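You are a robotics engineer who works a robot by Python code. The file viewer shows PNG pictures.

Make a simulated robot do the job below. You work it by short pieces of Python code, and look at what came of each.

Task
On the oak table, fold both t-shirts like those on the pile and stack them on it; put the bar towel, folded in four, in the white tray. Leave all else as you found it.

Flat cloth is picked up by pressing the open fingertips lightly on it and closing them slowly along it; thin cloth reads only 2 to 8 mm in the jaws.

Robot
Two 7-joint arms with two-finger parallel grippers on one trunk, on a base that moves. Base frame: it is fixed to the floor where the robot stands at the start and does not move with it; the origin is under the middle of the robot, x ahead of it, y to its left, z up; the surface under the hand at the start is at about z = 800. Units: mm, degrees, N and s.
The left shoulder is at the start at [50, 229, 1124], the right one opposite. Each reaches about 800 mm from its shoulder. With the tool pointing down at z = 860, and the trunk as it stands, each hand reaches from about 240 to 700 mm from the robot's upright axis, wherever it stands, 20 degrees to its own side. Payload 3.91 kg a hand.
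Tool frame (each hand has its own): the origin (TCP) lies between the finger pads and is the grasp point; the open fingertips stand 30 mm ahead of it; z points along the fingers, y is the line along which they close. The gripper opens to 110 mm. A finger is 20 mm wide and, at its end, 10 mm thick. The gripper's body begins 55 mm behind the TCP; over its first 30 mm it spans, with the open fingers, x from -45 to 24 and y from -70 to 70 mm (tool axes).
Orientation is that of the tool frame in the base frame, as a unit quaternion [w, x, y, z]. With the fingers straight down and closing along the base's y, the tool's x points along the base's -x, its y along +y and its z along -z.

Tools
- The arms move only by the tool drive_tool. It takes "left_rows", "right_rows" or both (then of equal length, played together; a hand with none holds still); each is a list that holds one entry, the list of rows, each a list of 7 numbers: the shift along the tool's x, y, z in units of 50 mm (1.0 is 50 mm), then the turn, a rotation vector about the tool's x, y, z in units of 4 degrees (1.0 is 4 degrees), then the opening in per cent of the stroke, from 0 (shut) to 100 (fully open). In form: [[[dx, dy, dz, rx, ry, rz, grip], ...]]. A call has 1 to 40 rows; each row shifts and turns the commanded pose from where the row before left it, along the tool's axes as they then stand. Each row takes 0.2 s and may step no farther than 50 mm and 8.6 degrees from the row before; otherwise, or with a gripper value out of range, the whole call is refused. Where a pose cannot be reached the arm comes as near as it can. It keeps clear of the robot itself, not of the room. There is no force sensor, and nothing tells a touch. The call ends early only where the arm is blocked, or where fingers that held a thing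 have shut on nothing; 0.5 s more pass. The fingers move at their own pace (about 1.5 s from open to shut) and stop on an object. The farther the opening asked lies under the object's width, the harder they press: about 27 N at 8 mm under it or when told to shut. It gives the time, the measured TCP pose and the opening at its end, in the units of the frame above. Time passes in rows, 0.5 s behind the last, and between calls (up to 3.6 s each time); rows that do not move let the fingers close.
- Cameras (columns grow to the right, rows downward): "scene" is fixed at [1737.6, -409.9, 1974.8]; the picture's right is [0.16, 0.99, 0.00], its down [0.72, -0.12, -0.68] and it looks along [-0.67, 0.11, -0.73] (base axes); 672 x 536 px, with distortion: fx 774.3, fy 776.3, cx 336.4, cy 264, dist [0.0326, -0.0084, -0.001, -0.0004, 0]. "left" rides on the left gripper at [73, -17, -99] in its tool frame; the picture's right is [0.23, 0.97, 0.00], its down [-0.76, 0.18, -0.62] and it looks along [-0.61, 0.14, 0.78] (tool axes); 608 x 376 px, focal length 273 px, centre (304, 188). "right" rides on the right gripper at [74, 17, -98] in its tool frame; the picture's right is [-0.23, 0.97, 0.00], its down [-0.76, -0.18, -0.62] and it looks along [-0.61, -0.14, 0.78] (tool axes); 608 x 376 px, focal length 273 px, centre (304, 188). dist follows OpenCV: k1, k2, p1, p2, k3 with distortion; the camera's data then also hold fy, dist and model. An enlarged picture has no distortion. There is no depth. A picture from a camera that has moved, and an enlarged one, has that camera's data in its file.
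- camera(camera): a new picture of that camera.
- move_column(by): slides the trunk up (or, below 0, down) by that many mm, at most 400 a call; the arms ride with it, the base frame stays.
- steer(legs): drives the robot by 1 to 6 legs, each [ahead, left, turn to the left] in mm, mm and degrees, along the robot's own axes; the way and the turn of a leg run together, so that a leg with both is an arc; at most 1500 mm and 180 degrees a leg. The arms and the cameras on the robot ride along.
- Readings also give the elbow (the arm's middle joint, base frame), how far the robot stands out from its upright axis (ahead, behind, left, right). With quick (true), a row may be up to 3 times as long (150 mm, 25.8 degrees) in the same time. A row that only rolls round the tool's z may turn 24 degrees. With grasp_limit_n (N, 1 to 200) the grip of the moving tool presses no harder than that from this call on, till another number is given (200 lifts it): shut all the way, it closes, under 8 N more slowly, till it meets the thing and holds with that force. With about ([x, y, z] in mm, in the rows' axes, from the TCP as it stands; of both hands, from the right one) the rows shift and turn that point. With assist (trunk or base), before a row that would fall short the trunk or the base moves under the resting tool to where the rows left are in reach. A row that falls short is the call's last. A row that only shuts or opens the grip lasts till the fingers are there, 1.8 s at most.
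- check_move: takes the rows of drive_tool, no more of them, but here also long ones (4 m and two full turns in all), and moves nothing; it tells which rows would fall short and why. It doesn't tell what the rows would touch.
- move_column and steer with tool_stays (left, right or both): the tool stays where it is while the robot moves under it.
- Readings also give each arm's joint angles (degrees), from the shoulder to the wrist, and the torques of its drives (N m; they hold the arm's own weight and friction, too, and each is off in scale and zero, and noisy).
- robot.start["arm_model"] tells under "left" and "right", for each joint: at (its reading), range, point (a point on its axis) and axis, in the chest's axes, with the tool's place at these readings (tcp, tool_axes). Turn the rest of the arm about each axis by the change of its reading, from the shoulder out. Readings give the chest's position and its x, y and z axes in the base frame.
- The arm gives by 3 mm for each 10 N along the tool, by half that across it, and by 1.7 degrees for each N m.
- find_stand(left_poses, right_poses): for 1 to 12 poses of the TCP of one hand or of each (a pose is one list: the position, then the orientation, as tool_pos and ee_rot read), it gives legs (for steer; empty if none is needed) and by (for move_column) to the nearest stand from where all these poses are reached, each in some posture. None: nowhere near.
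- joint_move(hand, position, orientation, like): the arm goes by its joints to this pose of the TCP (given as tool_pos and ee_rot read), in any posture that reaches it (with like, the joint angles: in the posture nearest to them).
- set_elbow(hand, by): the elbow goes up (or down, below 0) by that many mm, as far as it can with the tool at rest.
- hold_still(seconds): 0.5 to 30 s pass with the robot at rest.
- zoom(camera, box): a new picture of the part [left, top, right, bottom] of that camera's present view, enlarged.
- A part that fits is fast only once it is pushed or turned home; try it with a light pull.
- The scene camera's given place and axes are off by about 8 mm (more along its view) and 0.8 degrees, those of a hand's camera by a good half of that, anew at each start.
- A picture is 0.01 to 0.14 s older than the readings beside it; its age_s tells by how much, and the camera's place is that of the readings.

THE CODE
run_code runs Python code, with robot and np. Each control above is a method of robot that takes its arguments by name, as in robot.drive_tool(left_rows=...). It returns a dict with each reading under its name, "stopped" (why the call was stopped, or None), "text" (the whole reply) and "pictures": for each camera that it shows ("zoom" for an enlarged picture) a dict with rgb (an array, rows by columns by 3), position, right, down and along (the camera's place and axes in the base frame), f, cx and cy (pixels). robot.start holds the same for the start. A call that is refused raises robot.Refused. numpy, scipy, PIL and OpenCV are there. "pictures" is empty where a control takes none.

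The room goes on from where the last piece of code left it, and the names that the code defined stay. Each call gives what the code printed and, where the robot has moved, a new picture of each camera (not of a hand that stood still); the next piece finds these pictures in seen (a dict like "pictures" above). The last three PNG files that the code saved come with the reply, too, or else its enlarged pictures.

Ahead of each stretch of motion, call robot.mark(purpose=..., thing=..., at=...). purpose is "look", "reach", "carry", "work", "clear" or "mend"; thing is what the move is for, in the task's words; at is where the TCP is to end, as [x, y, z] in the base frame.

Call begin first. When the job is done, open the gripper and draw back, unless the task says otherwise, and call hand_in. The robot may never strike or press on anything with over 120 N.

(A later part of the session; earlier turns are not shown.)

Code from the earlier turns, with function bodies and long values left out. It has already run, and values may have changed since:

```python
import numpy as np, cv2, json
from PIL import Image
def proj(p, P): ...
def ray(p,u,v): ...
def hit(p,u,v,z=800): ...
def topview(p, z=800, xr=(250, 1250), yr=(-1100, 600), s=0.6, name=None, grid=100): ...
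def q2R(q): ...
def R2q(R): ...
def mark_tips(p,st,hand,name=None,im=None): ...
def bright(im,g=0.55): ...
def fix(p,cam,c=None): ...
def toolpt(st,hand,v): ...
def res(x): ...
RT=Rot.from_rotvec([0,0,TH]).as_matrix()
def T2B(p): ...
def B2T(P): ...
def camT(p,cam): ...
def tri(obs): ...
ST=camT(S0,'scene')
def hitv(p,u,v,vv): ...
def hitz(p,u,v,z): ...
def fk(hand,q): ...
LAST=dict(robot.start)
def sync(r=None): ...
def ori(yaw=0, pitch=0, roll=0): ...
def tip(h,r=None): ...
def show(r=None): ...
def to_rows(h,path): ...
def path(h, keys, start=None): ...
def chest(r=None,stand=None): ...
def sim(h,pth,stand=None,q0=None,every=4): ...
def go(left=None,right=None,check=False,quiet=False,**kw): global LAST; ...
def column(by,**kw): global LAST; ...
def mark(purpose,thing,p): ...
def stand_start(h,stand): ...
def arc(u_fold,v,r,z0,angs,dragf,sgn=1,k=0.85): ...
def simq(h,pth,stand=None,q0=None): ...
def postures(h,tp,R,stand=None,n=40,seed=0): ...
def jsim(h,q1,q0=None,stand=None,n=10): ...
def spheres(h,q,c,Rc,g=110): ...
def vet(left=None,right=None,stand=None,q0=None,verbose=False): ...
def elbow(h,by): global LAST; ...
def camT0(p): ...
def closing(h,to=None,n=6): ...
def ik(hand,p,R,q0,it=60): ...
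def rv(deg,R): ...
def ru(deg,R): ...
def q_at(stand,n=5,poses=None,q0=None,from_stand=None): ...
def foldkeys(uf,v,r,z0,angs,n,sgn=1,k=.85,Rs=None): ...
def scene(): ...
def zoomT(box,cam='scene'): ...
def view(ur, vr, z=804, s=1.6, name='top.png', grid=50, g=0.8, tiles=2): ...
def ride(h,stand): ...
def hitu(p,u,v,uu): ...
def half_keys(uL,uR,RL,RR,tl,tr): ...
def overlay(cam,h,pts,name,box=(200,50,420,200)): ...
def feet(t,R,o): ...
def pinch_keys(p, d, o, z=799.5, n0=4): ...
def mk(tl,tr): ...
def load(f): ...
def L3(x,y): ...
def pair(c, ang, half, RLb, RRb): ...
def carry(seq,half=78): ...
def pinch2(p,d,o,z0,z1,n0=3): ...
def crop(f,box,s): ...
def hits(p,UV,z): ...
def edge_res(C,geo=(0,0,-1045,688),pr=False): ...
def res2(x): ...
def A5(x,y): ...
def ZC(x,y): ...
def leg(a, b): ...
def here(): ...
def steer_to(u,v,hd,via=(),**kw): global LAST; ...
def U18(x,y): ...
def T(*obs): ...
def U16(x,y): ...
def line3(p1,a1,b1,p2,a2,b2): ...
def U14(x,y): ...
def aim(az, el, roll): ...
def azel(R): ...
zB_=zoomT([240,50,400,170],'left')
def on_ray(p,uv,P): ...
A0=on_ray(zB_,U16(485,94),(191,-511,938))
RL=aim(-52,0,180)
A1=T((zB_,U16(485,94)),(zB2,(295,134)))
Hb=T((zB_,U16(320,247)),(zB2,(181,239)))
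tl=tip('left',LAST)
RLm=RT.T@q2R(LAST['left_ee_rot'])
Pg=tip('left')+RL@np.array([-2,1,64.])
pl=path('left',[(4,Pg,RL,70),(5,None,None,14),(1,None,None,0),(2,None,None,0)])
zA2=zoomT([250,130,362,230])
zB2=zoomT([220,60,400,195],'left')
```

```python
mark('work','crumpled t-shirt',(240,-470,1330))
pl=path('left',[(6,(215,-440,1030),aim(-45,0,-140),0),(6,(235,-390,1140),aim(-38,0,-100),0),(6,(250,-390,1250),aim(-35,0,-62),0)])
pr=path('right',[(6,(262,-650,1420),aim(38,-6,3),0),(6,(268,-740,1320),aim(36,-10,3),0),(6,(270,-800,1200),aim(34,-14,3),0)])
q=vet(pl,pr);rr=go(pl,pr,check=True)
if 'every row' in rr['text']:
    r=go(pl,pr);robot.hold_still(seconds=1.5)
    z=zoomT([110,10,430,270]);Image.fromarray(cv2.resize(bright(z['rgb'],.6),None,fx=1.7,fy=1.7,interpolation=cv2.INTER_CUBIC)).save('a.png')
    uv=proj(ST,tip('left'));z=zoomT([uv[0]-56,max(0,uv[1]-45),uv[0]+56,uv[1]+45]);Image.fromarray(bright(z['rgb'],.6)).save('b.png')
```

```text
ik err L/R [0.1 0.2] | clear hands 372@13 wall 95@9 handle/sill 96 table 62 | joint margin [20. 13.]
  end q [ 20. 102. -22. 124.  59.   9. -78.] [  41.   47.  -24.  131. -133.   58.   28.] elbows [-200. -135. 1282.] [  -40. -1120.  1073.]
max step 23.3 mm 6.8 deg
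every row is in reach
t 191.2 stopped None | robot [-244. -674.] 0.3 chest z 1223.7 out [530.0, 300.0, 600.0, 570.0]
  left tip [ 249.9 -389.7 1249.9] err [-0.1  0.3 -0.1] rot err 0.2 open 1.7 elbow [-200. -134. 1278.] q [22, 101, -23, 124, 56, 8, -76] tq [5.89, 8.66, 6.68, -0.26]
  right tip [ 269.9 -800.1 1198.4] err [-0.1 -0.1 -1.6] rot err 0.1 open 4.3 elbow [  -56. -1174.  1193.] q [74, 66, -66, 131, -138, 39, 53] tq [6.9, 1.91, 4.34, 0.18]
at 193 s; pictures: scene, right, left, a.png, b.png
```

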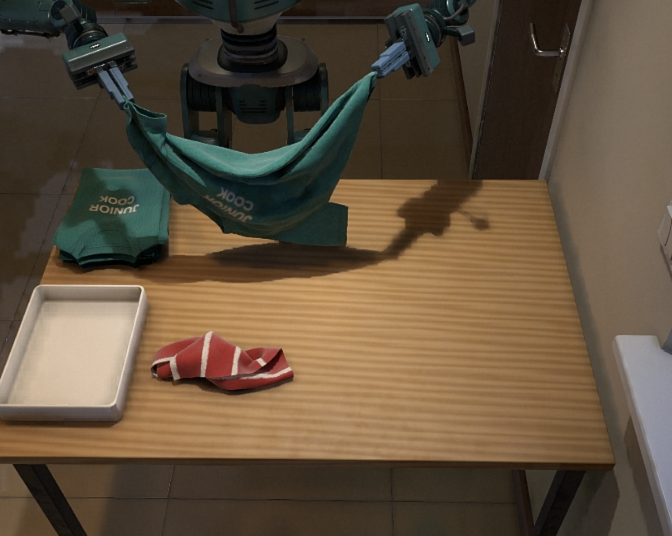

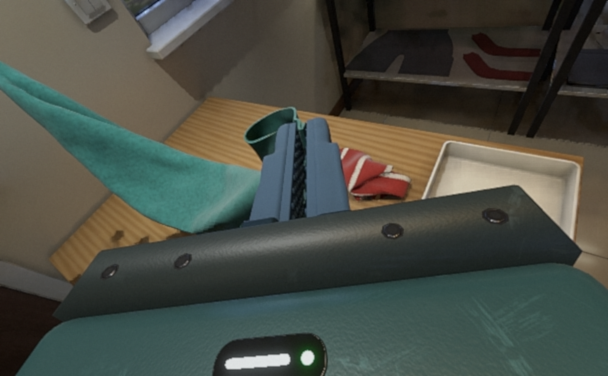

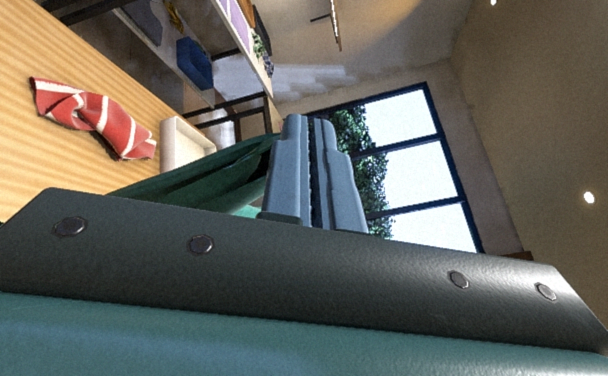

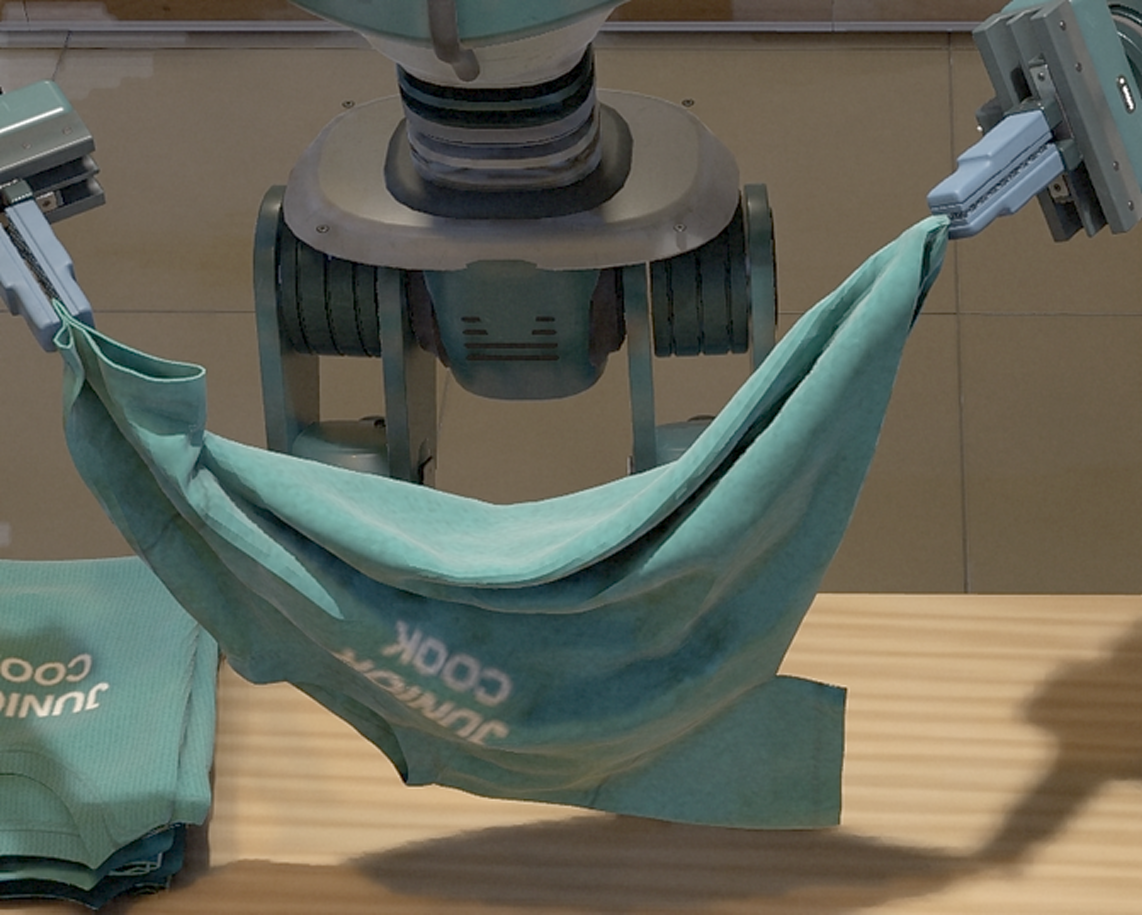

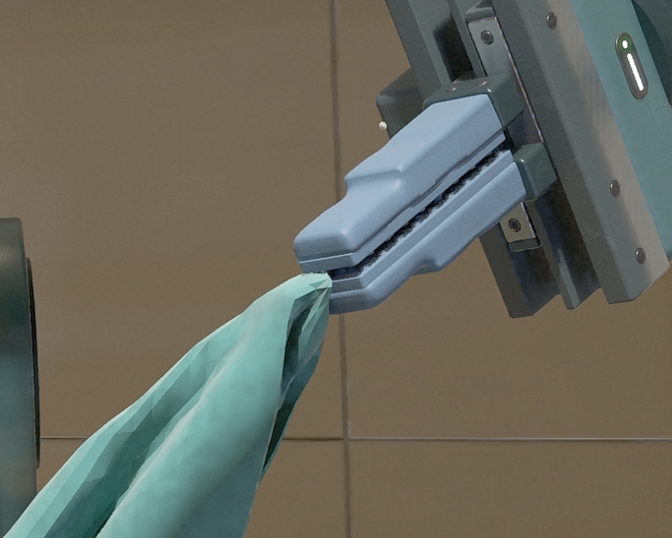

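```python
pl=path('left',[(12,(285,-470,1375),aim(-32,-5,-40),0),(3,None,None,0),(6,None,None,0)])
pr=path('right',[(12,(285,-640,1000),aim(45,-25,0),0),(3,None,None,45),(6,(175,-715,1020),aim(55,-8,0),60)])
q=vet(pl,pr);rr=go(pl,pr,check=True)
if 'every row' in rr['text']:
    r=go(pl,pr);robot.hold_still(seconds=3)
    z=zoomT([200,0,460,290]);Image.fromarray(cv2.resize(bright(z['rgb'],.6),None,fx=1.7,fy=1.7,interpolation=cv2.INTER_CUBIC)).save('a.png')
    zR8=zoomT([100,0,500,240],'right');Image.fromarray(cv2.resize(bright(zR8['rgb'],.6),None,fx=1.7,fy=1.7)).save('b.png')
```

```text
ik err L/R [0.1 0.1] | clear hands 305@11 wall 100@0 handle/sill 226 table 106 | joint margin [20. 10.]
  end q [ -9. 124.  26. 117.  57.  -5. -70.] [  -5.   23.  -13.  129. -115.   43.  -37.] elbows [-152. -188. 1400.] [ -200. -1014.   936.]
max step 36.9 mm 3.3 deg
every row is in reach
t 198.3 stopped None | robot [-244. -674.] 0.3 chest z 1224.6 out [540.0, 300.0, 560.0, 540.0]
  left tip [ 284.9 -469.2 1374.7] err [-0.1  0.8 -0.3] rot err 0.2 open 1.7 elbow [-152. -186. 1398.] q [-9, 124, 26, 117, 54, -5, -68] tq [8.14, 6.97, 5.8, -2.66]
  right tip [ 174.2 -714.4 1019.4] err [-0.8  0.6 -0.6] rot err 0.3 open 60.6 elbow [ -117. -1144.  1051.] q [20, 55, -51, 128, -153, 11, 22] tq [4.97, 3.05, 3.08, 3.53]
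at 202 s; pictures: scene, right, left, a.png, b.png
```

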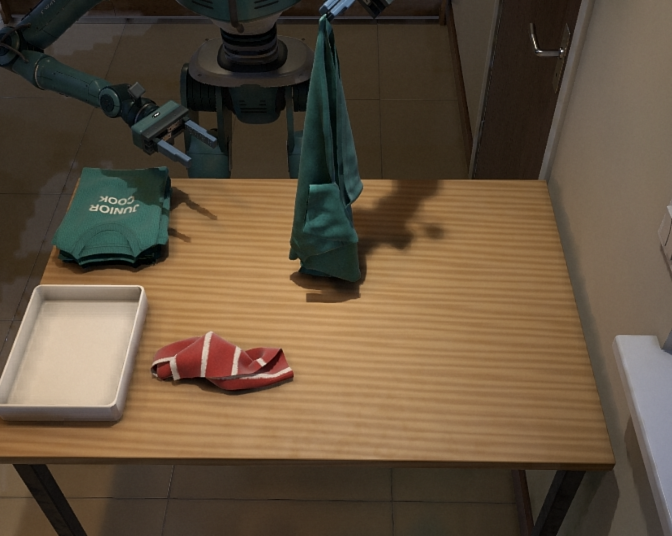

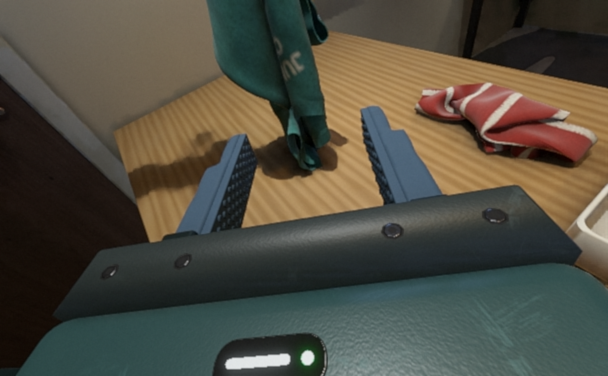

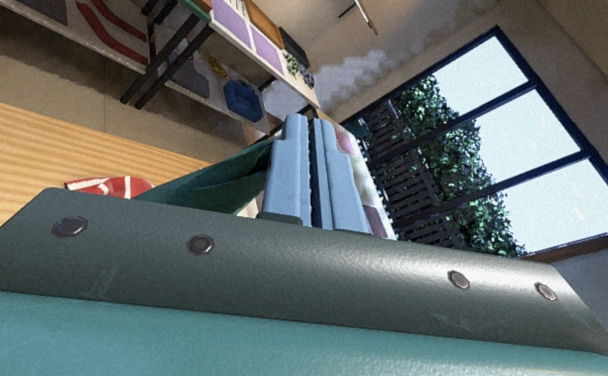

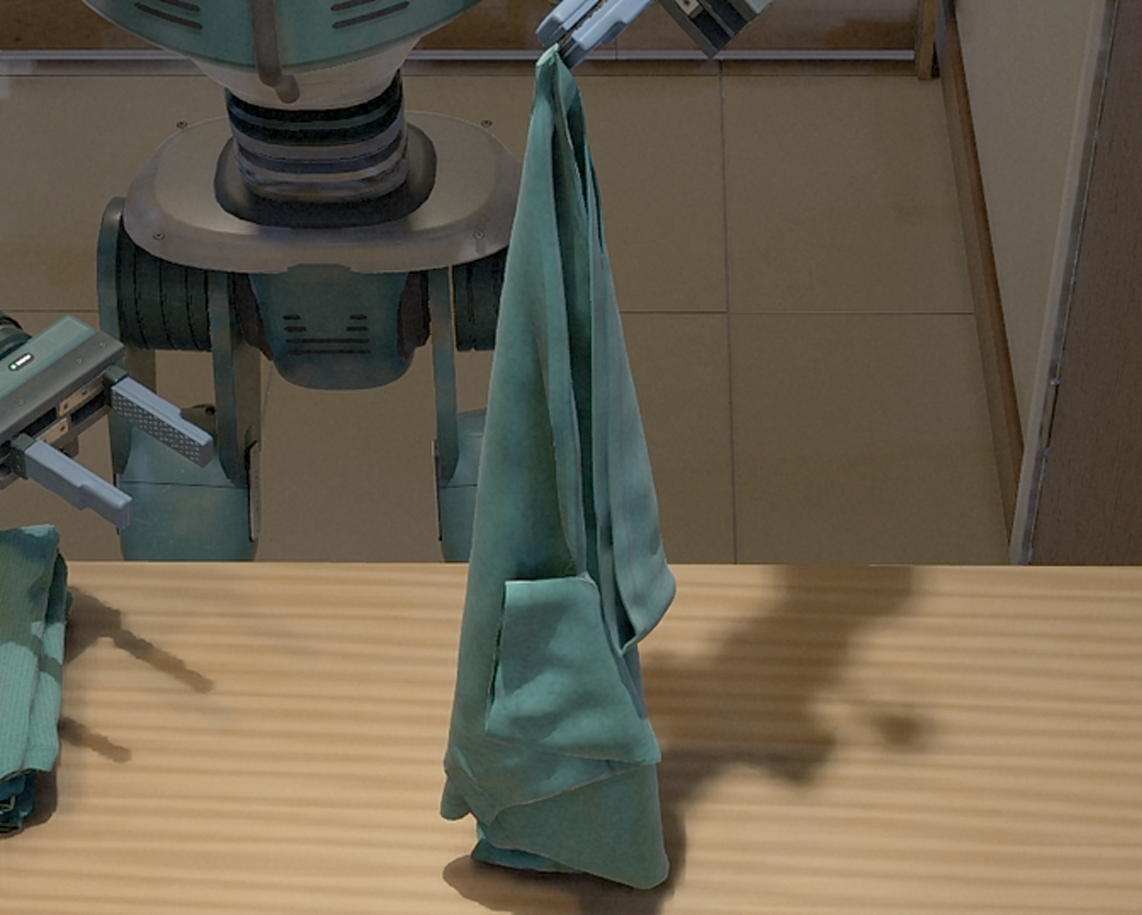

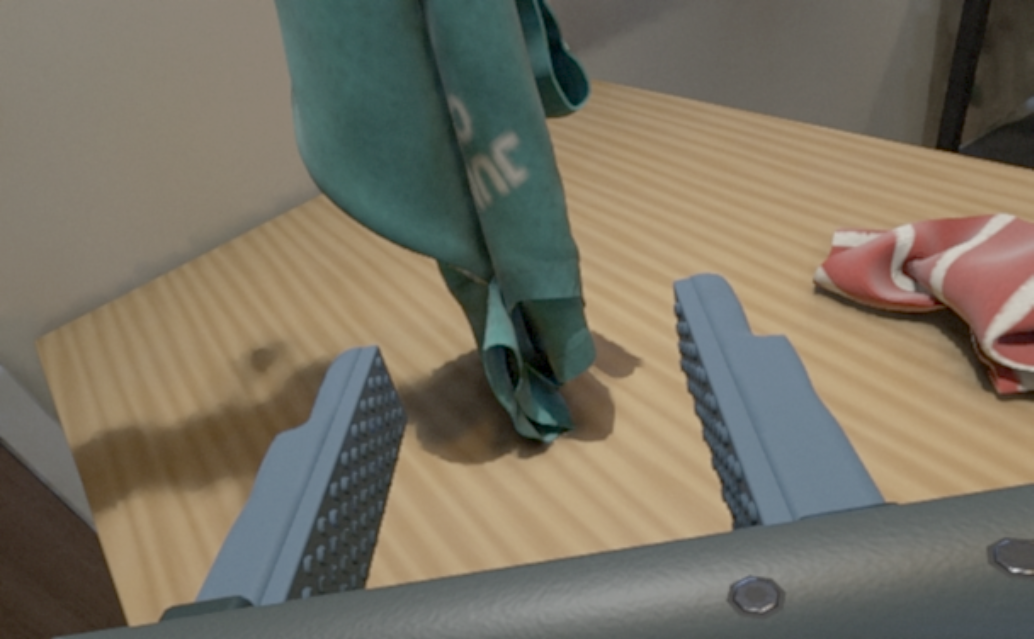

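```python
d=ray(z,*ZC(622,652));o=z['position'];A=tip('left')
ts=np.arange(900,1700,2.);Ps=o+ts[:,None]*d;dist=np.linalg.norm(Ps-A,axis=1);print('closest',dist.min(),Ps[dist.argmin()].round(0),[Ps[i].round(0) for i in np.where(np.diff(np.sign(dist-352)))[0]])
zB=zoomT([300,120,400,240]);Image.fromarray(bright(zB['rgb'],.6)).save('c.png')
pl=path('left',[(3,(285,-475,1412),aim(-32,-15,-48),0),(5,(285,-485,1420),aim(-30,-32,-95),0),(5,(285,-495,1420),aim(-28,-45,-150),0),(5,(285,-500,1420),aim(-26,-48,-195),0),(3,(285,-500,1418),aim(-25,-48,-207),0),(4,(285,-500,1378),aim(-25,-48,-207),0)])
q=vet(pl,verbose=False);rr=go(pl,check=True)
```

```text
closest 283.1987803052724 [ 479. -439. 1171.] [array([ 631., -437., 1315.]), array([ 328., -441., 1028.])]
ik err L/R [90.5  0. ] | clear hands 418@13 wall 197@0 handle/sill 377 table 184 | joint margin [ 1. 11.]
  end q [ -8. 146.  18.  93.  -3.  41. 171.] [  20.   55.  -51.  128. -153.   11.   22.] elbows [-144. -271. 1480.] [ -117. -1143.  1051.]
max step 18.0 mm 11.5 deg
every row is in reach
at 202 s; pictures: scene, c.png
```

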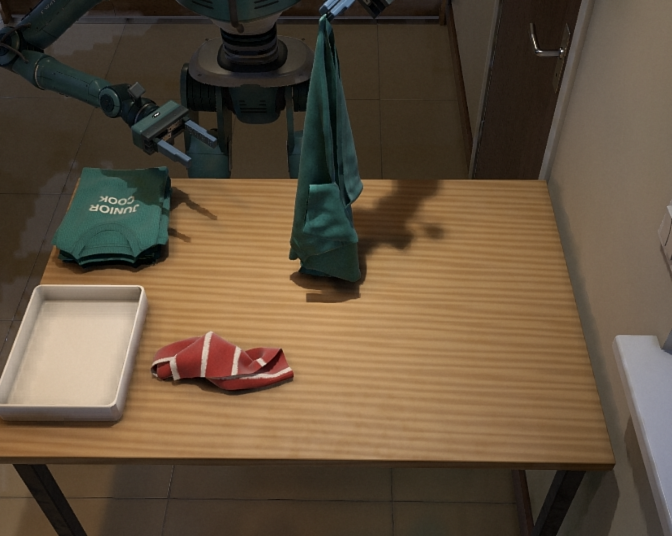

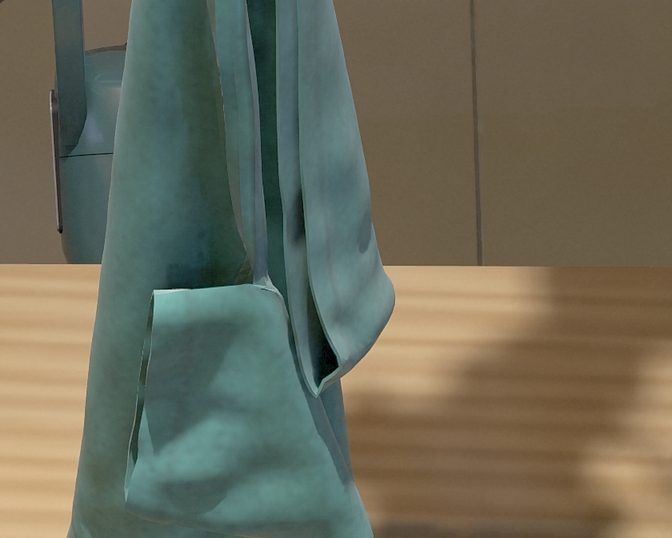

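```python
mark('work','crumpled t-shirt',(270,-490,1395))
pl=path('left',[(4,(285,-475,1412),aim(-31,-24,-32),0),(5,(285,-482,1420),aim(-30,-38,0),0),(6,(285,-490,1420),aim(-29,-42,48),0),(6,(285,-497,1420),aim(-28,-42,90),0),(4,(285,-500,1418),aim(-28,-42,104),0),(5,(285,-500,1376),aim(-28,-42,106),0)])
q=vet(pl);rr=go(pl,check=True)
if 'every row' in rr['text']:
    r=go(pl);robot.hold_still(seconds=3)
    z=zoomT([190,0,450,290]);Image.fromarray(cv2.resize(bright(z['rgb'],.6),None,fx=1.7,fy=1.7,interpolation=cv2.INTER_CUBIC)).save('a.png')
    zR8=zoomT([140,0,460,200],'right');Image.fromarray(cv2.resize(bright(zR8['rgb'],.6),None,fx=1.7,fy=1.7)).save('b.png')
```

```text
ik err L/R [0.2 0. ] | clear hands 400@29 wall 182@6 handle/sill 360 table 184 | joint margin [ 5. 11.]
  end q [-41. 133.  79.  92. -71.  68. -85.] [  20.   55.  -51.  128. -153.   11.   22.] elbows [ -47. -227. 1394.] [ -117. -1143.  1051.]
max step 14.9 mm 7.9 deg
every row is in reach
t 208.1 stopped None | robot [-244. -674.] 0.3 chest z 1223.9 out [540.0, 300.0, 500.0, 540.0]
  left tip [ 283.9 -499.2 1375.7] err [-1.1  0.8 -0.3] rot err 0.4 open 1.7 elbow [ -76. -236. 1424.] q [-29, 136, 62, 93, -61, 60, -89] tq [10.91, 4.34, 5.41, -3.0]
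  right tip [ 174.3 -714.4 1019.1] err [-0.7  0.6 -0.9] rot err 0.1 open 60.6 elbow [ -116. -1143.  1050.] q [20, 55, -51, 129, -153, 11, 22] tq [4.6, 3.46, 3.19, 3.7]
at 211 s; pictures: scene, left, a.png, b.png
```

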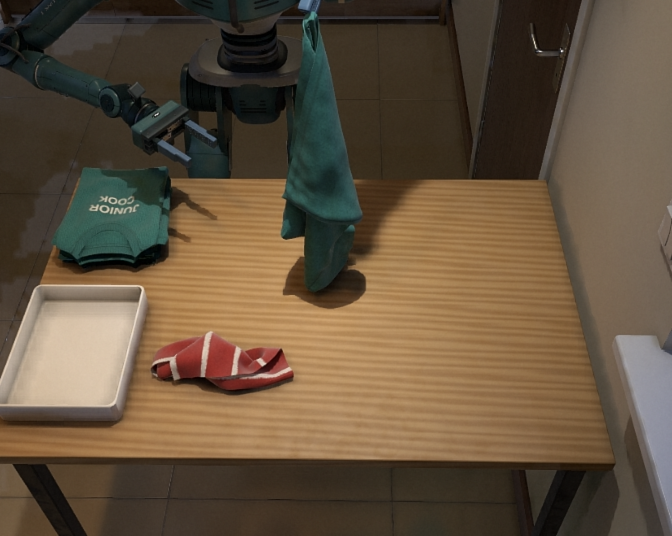

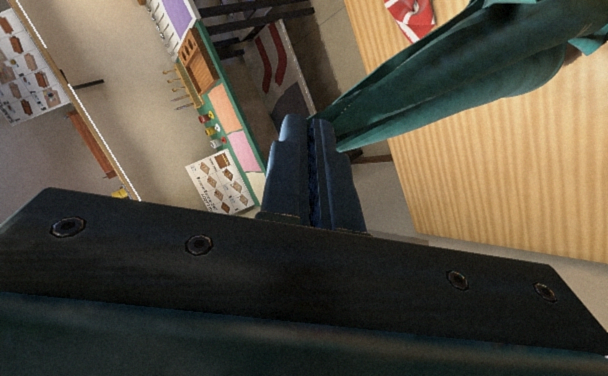

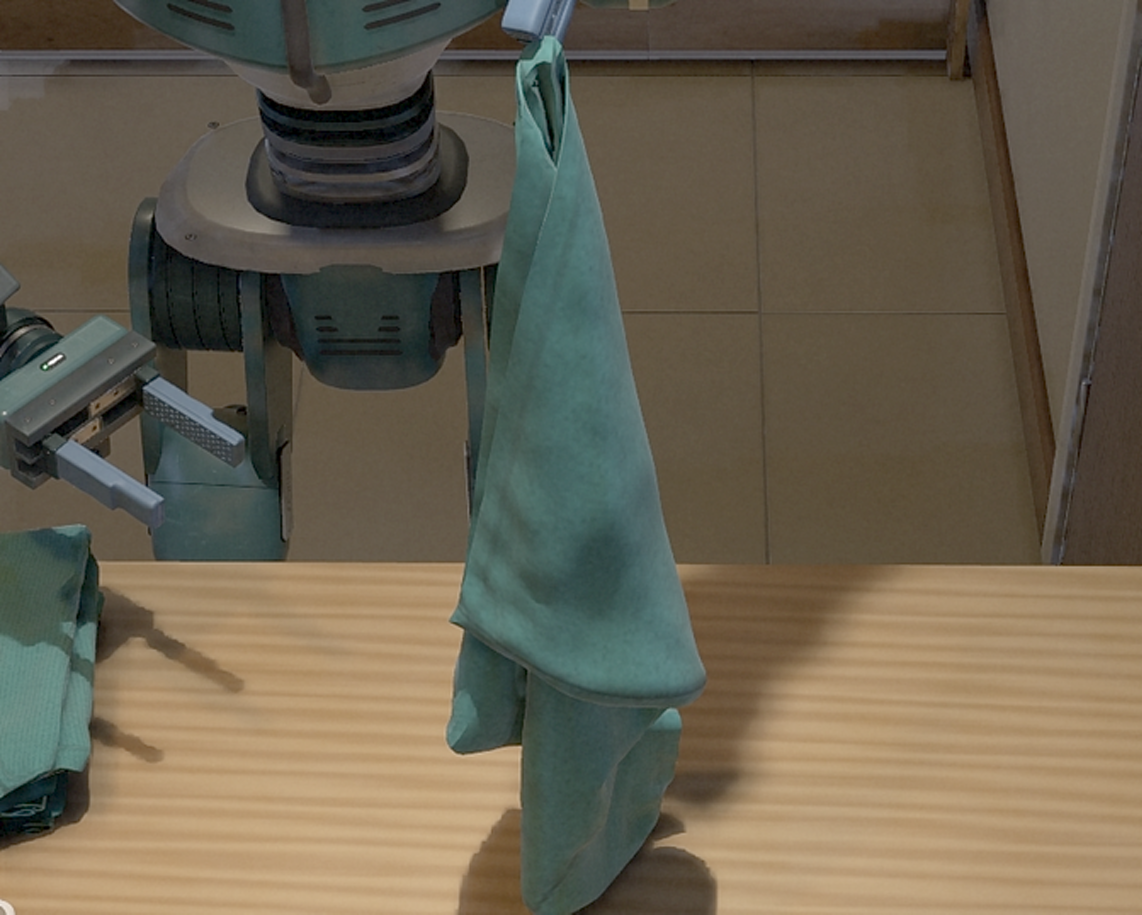

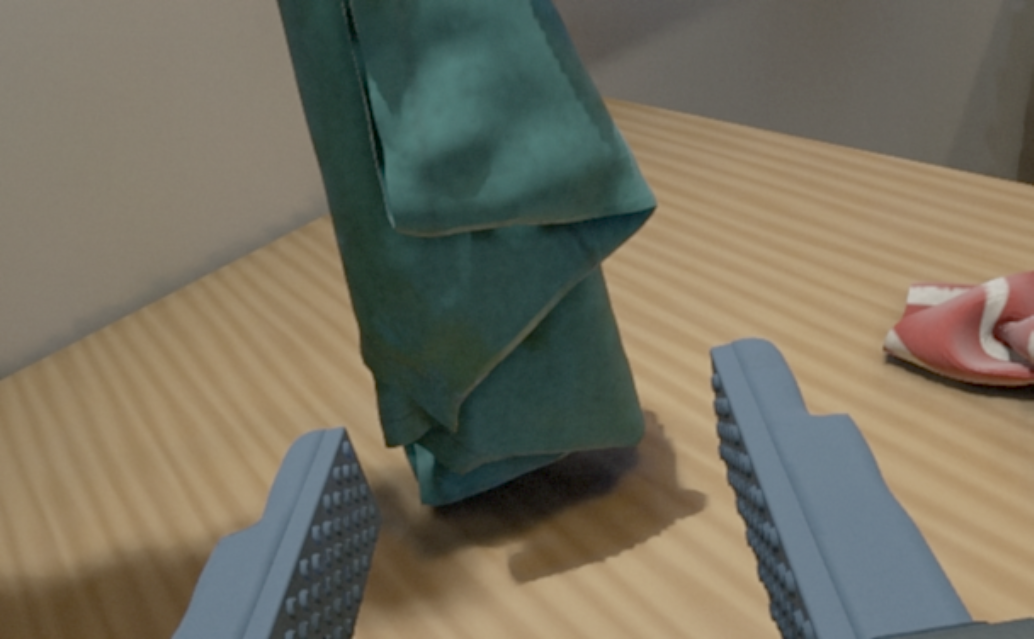

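```python
d=ray(z,*ZC(452,622));o=z['position'];A=tip('left')
Ps=o+ts[:,None]*d;dist=np.linalg.norm(Ps-A,axis=1);B0=Ps[np.where(np.diff(np.sign(dist-352)))[0][-1]];print(B0.round(0))
RR=aim(45,0,0);mark('reach','crumpled t-shirt',B0+[0,0,12])
pr=path('right',[(5,B0+[0,0,22]-85*RR[:,2],RR,40)])
q=vet(right=pr);r=go(right=pr);robot.hold_still(seconds=1)
z9=zoomT([250,130,362,250]);Image.fromarray(bright(z9['rgb'],.6)).save('a.png')
zR9=zoomT([200,0,420,170],'right');Image.fromarray(cv2.resize(bright(zR9['rgb'],.55),None,fx=1.6,fy=1.6)).save('b.png')
```

```text
[ 306. -553. 1029.]
ik err L/R [0.  0.1] | clear hands 317@4 wall 201@0 handle/sill 375 table 138 | joint margin [11. 17.]
  end q [-29. 136.  62.  93. -61.  60. -89.] [   3.   -4.  -23.  116. -142.   38.  -34.] elbows [ -76. -236. 1424.] [-159. -868.  917.]
t 212.8 stopped None | robot [-244. -674.] 0.3 chest z 1224.9 out [540.0, 300.0, 500.0, 330.0]
  left tip [ 283.8 -499.4 1375.8] err [-1.2  0.6 -0.2] rot err 0.4 open 1.7 elbow [ -76. -236. 1425.] q [-29, 136, 62, 93, -61, 60, -88] tq [10.16, 3.81, 5.32, -2.65]
  right tip [ 246.5 -612.5 1050.4] err [ 0.2  0.6 -1.1] rot err 0.2 open 40.6 elbow [-123. -940.  926.] q [11, 10, -33, 116, -154, 29, -9] tq [4.87, -1.47, 1.46, 5.22]
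at 214 s; pictures: scene, right, a.png, b.png
```

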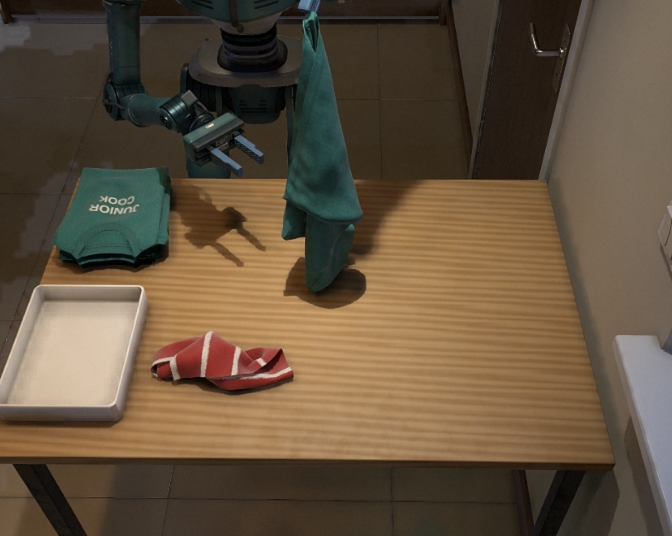

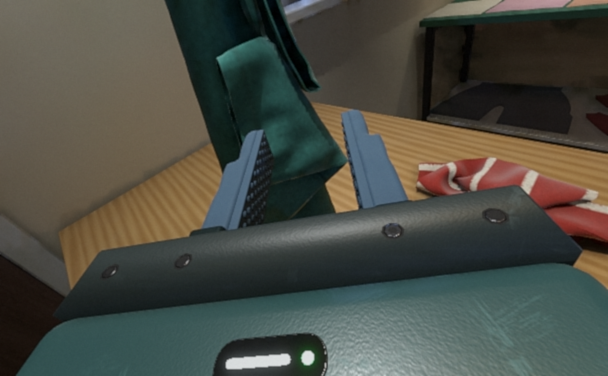

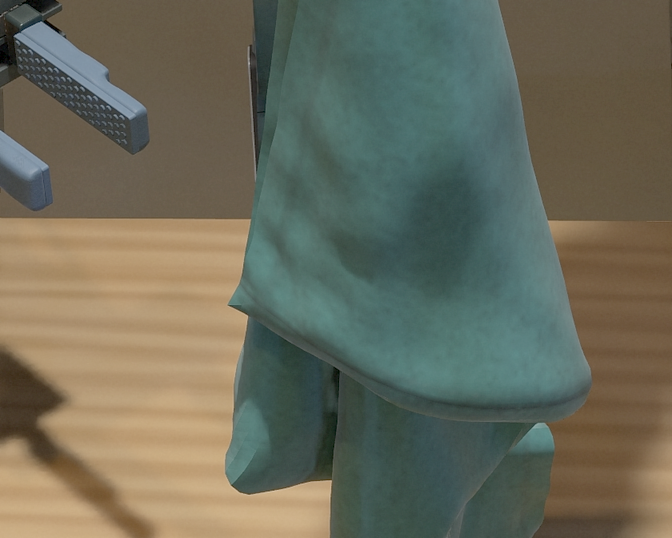

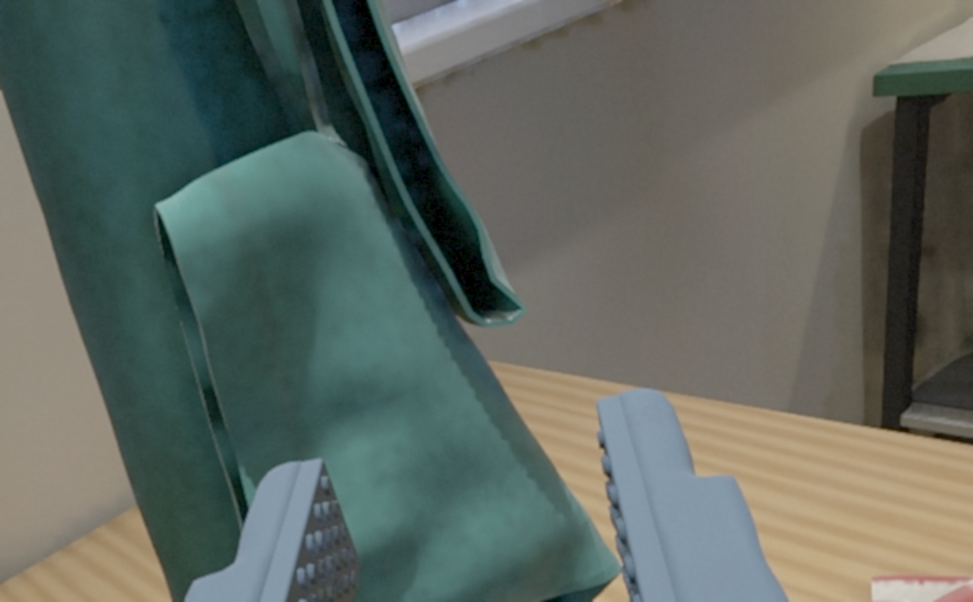

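```python
Bt=T((zR9,U16(522,310)),(z9,(229,305)))
tl=tip('right',LAST);RRm=RT.T@q2R(LAST['right_ee_rot']);print('in tool',RRm.T@(Bt-tl),np.linalg.norm(Bt-tip('left')))
def U17(x,y): return ((x+.5)/1.7-.5,(y+.5)/1.7-.5)
Sh=T((zR9,U16(620,573)),(zR8,U17(655,207)));print('shoulder in tool',RRm.T@(Sh-tl))
for s in (-1,1): print(s,proj(z9,tl+RRm@np.array([-10,s*20.3,0])).round(0),proj(zR9,tl+RRm@np.array([10,s*20.3,0])).round(0)*1.6)
# edges of the two hem layers, taken to lie as deep as the corner
for uv in [(480,322),(455,300),(420,230),(380,150),(485,250),(450,190)]:
    d=ray(zR9,*U16(*uv));o=zR9['position'];P=o+d*((Bt-o)@RRm[:,2])/(d@RRm[:,2]);print(uv,(RRm.T@(P-tl)).round(0))
```

```text
[ 320.6 -552.1 1040.7] [0.5 0.5]
in tool [-9.59954138  9.80038786 95.13645606] 341.16926399002534
[ 339.1 -551.5  950.7] [1. 1.]
shoulder in tool [-99.52469737  22.74727019 108.63335199]
-1 [129. 156.] [328.  446.4]
1 [ 51. 203.] [592.  388.8]
(480, 322) [-10.  -0.  95.]
(455, 300) [-4. -5. 95.]
(420, 230) [13. -9. 95.]
(380, 150) [ 30. -13.  95.]
(485, 250) [ 5.  5. 95.]
(450, 190) [19. -0. 95.]
at 214 s; pictures: none, as the robot has not moved
```

```python
Pg=tip('right')+RR@np.array([0,2,110.])
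pr=path('right',[(3,tip('right')+RR@np.array([0,2,70.]),RR,30),(3,Pg,RR,30)])
r=go(right=pr)
zR10=zoomT([230,50,400,190],'right');Image.fromarray(cv2.resize(bright(zR10['rgb'],.55),None,fx=1.5,fy=1.5)).save('b.png')
z10=zoomT([245,140,345,240]);Image.fromarray(bright(z10['rgb'],.6)).save('a.png')
```

```text
t 215.8 stopped None | robot [-244. -674.] 0.3 chest z 1224.2 out [590.0, 300.0, 500.0, 300.0]
  left tip [ 283.9 -499.2 1375.7] err [-1.1  0.8 -0.3] rot err 0.4 open 1.7 elbow [ -76. -236. 1424.] q [-29, 136, 62, 93, -61, 60, -89] tq [10.25, 3.71, 5.49, -2.9]
  right tip [ 325.5 -537.  1050.5] err [-0.  -0.3 -0.9] rot err 0.3 open 30.2 elbow [ -56. -864.  949.] q [24, -4, -34, 92, -152, 24, -15] tq [7.16, -3.71, 1.06, 5.3]
at 217 s; pictures: scene, right, b.png, a.png
```

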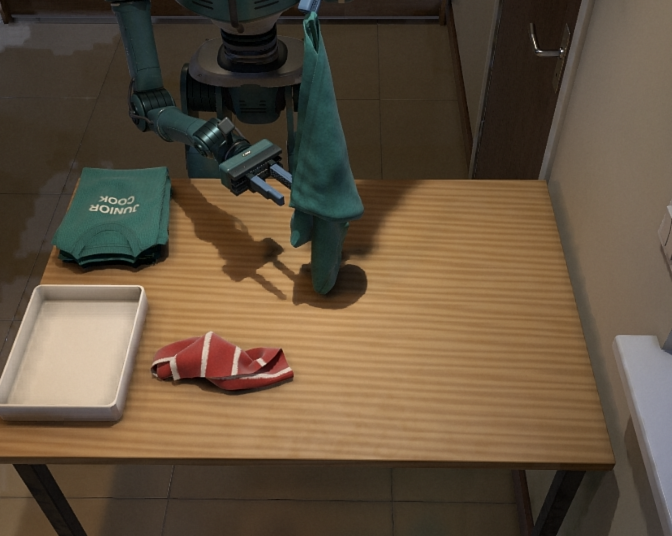

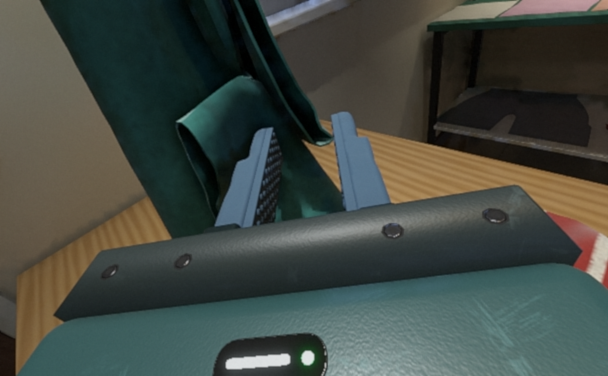

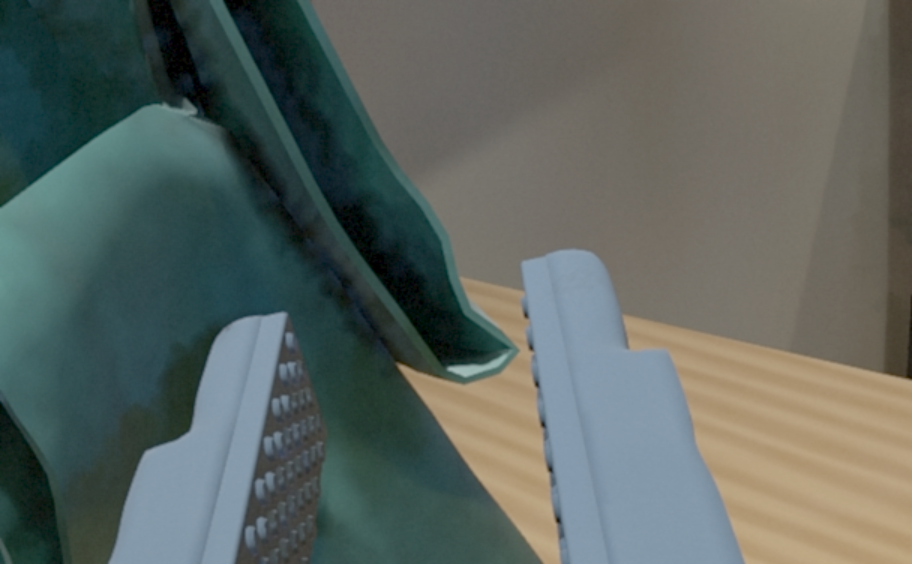

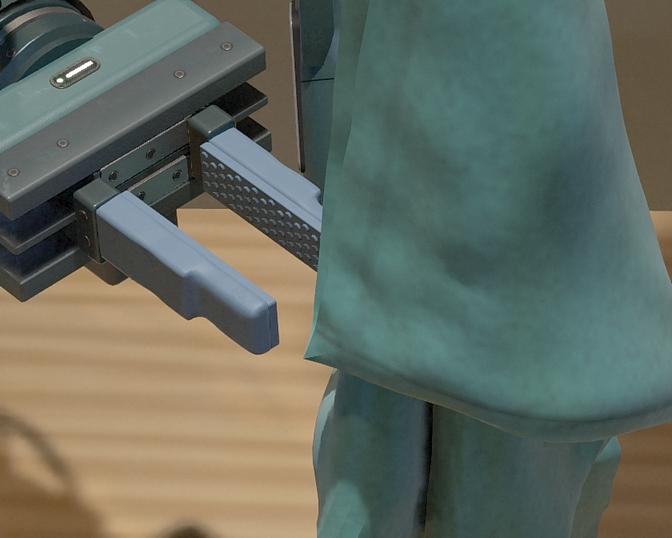

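```python
z10=zoomT([245,140,345,240]);zR10=zoomT([230,50,400,190],'right')
Image.fromarray(np.hstack([bright(z10['rgb'],.6)[130:506],bright(zR10['rgb'],.55)])).save('a.png')
Lv=zoomT([300,0,608,190],'left');Image.fromarray(cv2.resize(bright(Lv['rgb'],.55),None,fx=1.5,fy=1.5)).save('b.png')
```

```text
at 217 s; pictures: a.png, b.png
```

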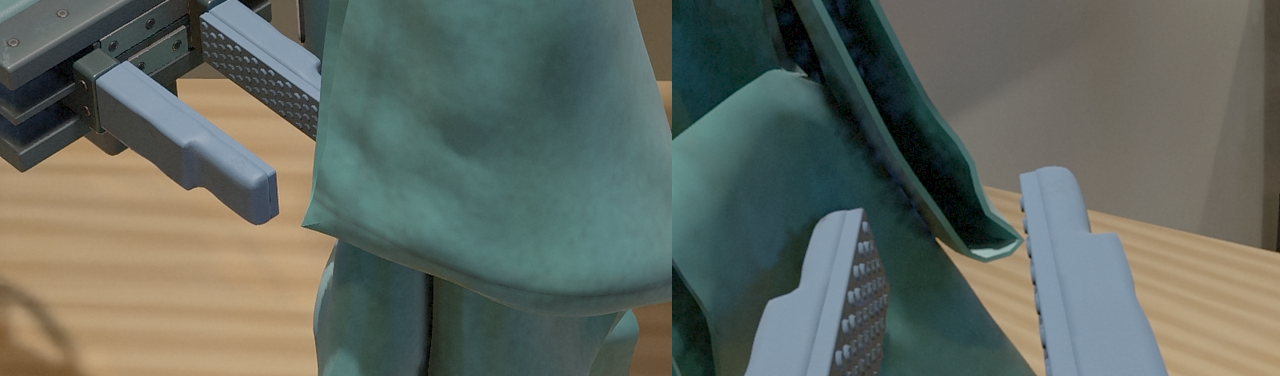

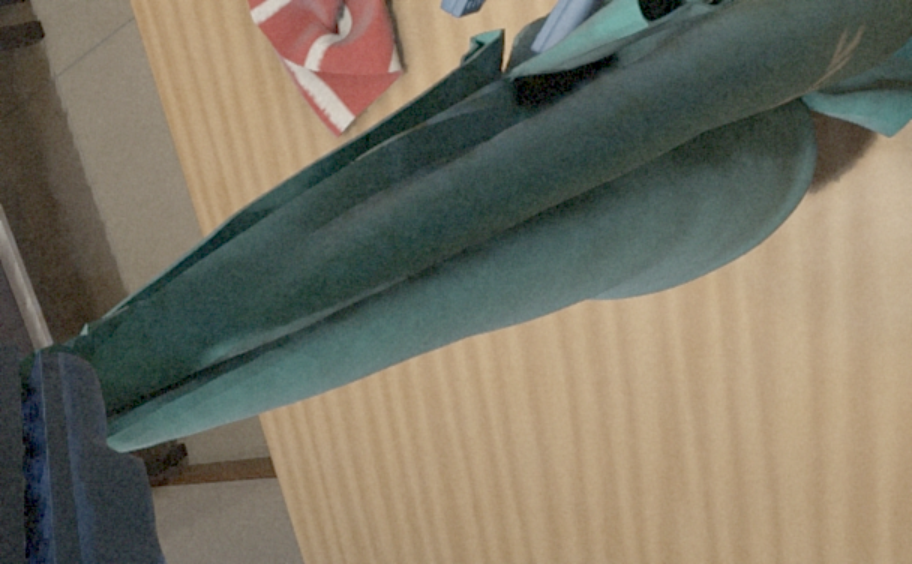

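```python
def U15(x,y): return ((x+.5)/1.5-.5,(y+.5)/1.5-.5)
tl=tip('right',LAST);RRm=RT.T@q2R(LAST['right_ee_rot'])
Bt=T((zR10,(349,239)),(z10,(304,356)));print(RRm.T@(Bt-tl))
for s in (-1,1): print(s,proj(z10,tl+RRm@np.array([10,s*15.1,0])).round(0),proj(zR10,tl+RRm@np.array([10,s*15.1,0])).round(0),(proj(Lv,tl+RRm@np.array([10,s*20,0]))*1.5).round(0))
# top view from the left camera, corrected by the outer fingertip
off=hit(Lv,*U15(460,15),1060)-(tl+RRm@np.array([10,20,0]));off[2]=0;print('offset',off.round(0))
for n,uv,zz in [('B outer',(470,38),1041),('B inner',(502,30),1041),('gap end',(505,75),1041),('sleeve',(520,72),1060),('inner tip',(540,52),1060)]:
    print(n,(RRm.T@(hit(Lv,*U15(*uv),zz)-off-tl)).round(0))
```

```text
[ 340.4 -539.3 1040. ] [0.9 0.9]
[-10.42069187  12.21619133   8.99623144]
-1 [343. 256.] [195. 199.] [536.  73.]
1 [272. 301.] [345. 166.] [448.  34.]
offset [-6. -5.  0.]
B outer [-9. 19. 10.]
B inner [-9.  8.  3.]
gap end [-10.  -3.  17.]
sleeve [  9. -13.   9.]
inner tip [  9. -16.   1.]
at 217 s; pictures: none, as the robot has not moved
```

```python
Pg=tip('right')+RR@np.array([-1,9,14.]);RR=aim(67,0,0)
pr=path('right',[(5,Pg,RR,28)]);q=vet(right=pr)
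r=go(right=pr);robot.hold_still(seconds=0.8)
z10=zoomT([245,140,345,240]);zR10=zoomT([230,50,400,190],'right')
Image.fromarray(np.hstack([bright(z10['rgb'],.6)[130:506],bright(zR10['rgb'],.55)])).save('a.png')
Lv=zoomT([420,0,560,90],'left');Image.fromarray(cv2.resize(bright(Lv['rgb'],.55),None,fx=1.5,fy=1.5)).save('b.png')
```

```text
ik err L/R [0.  0.1] | clear hands 254@0 wall 201@0 handle/sill 375 table 96 | joint margin [11. 19.]
  end q [-29. 136.  62.  93. -61.  60. -89.] [ 40.   5. -40.  74. -84.  32. -64.] elbows [ -76. -236. 1424.] [  17. -911.  998.]
t 218.8 stopped None | robot [-244. -674.] 0.3 chest z 1224.6 out [610.0, 300.0, 500.0, 340.0]
  left tip [ 284.2 -499.  1375.5] err [-0.8  1.  -0.5] rot err 0.4 open 1.7 elbow [ -76. -236. 1425.] q [-29, 136, 62, 93, -61, 60, -88] tq [10.33, 4.56, 5.52, -2.72]
  right tip [ 341.4 -532.8 1049. ] err [-0.4  0.4 -1.4] rot err 0.1 open 27.0 elbow [  33. -935. 1017.] q [45, 10, -50, 74, -71, 25, -68] tq [10.03, -1.55, 3.02, 4.36]
at 220 s; pictures: scene, right, a.png, b.png
```

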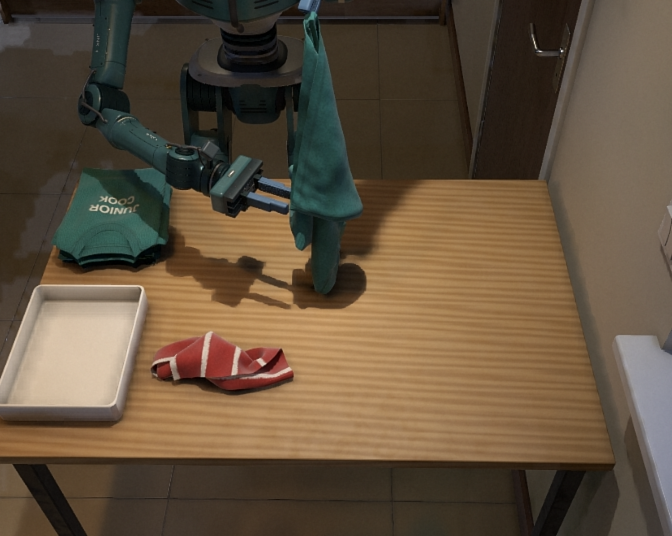

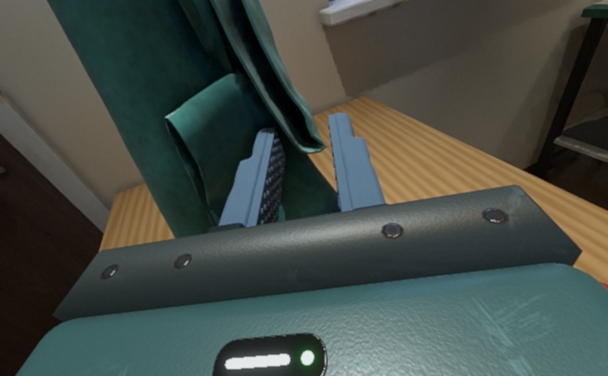

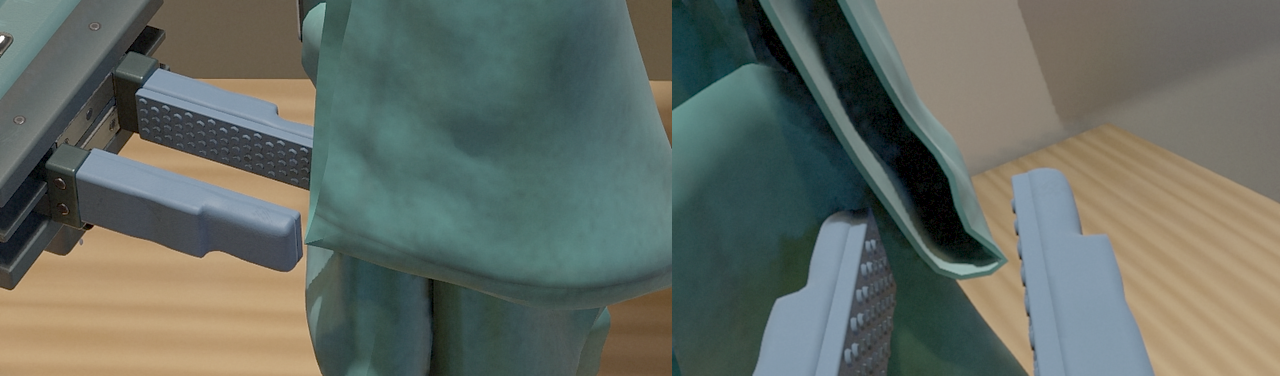

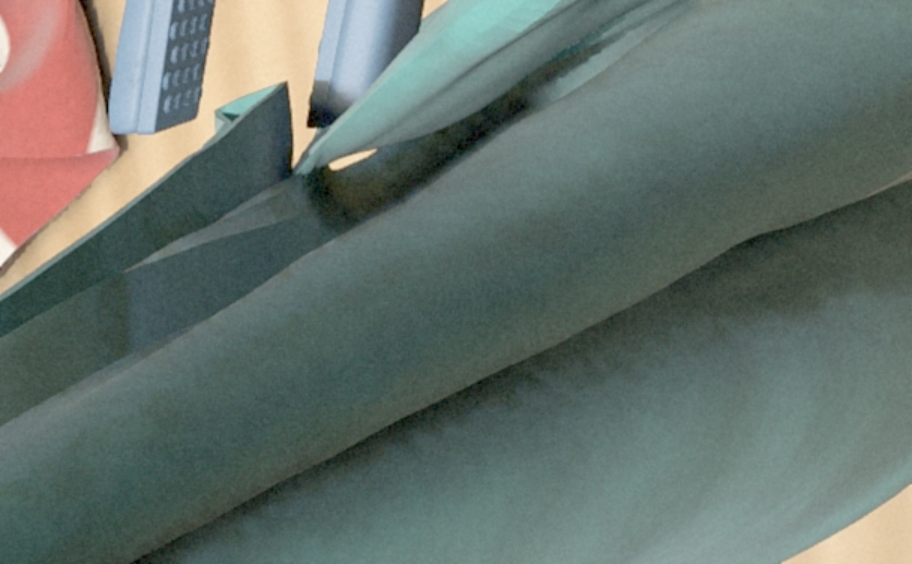

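```python
P0=tip('right');RR2=aim(75,0,0)
pr=path('right',[(3,P0+RR@np.array([-1,13,1.]),RR2,28),(3,P0+RR@np.array([-2,13,16.]),RR2,28)]);RR=RR2
r=go(right=pr);robot.hold_still(seconds=0.5)
z10=zoomT([245,140,345,240]);zR10=zoomT([230,50,400,190],'right')
Image.fromarray(np.hstack([bright(z10['rgb'],.6)[130:506],bright(zR10['rgb'],.55)])).save('a.png')
Lv=zoomT([400,0,540,90],'left');Image.fromarray(cv2.resize(bright(Lv['rgb'],.55),None,fx=1.5,fy=1.5)).save('b.png')
```

```text
t 221.4 stopped None | robot [-244. -674.] 0.3 chest z 1224.5 out [640.0, 300.0, 500.0, 300.0]
  left tip [ 284.1 -498.9 1375.6] err [-0.9  1.1 -0.4] rot err 0.4 open 1.7 elbow [ -76. -236. 1425.] q [-29, 136, 62, 93, -61, 60, -88] tq [10.44, 4.08, 5.42, -2.85]
  right tip [ 359.5 -522.7 1047.7] err [-0.5  0.8 -0.7] rot err 0.1 open 27.0 elbow [  50. -898. 1034.] q [49, 3, -44, 58, -63, 40, -81] tq [10.57, -1.61, 2.42, 5.04]
at 222 s; pictures: scene, right, a.png, b.png
```

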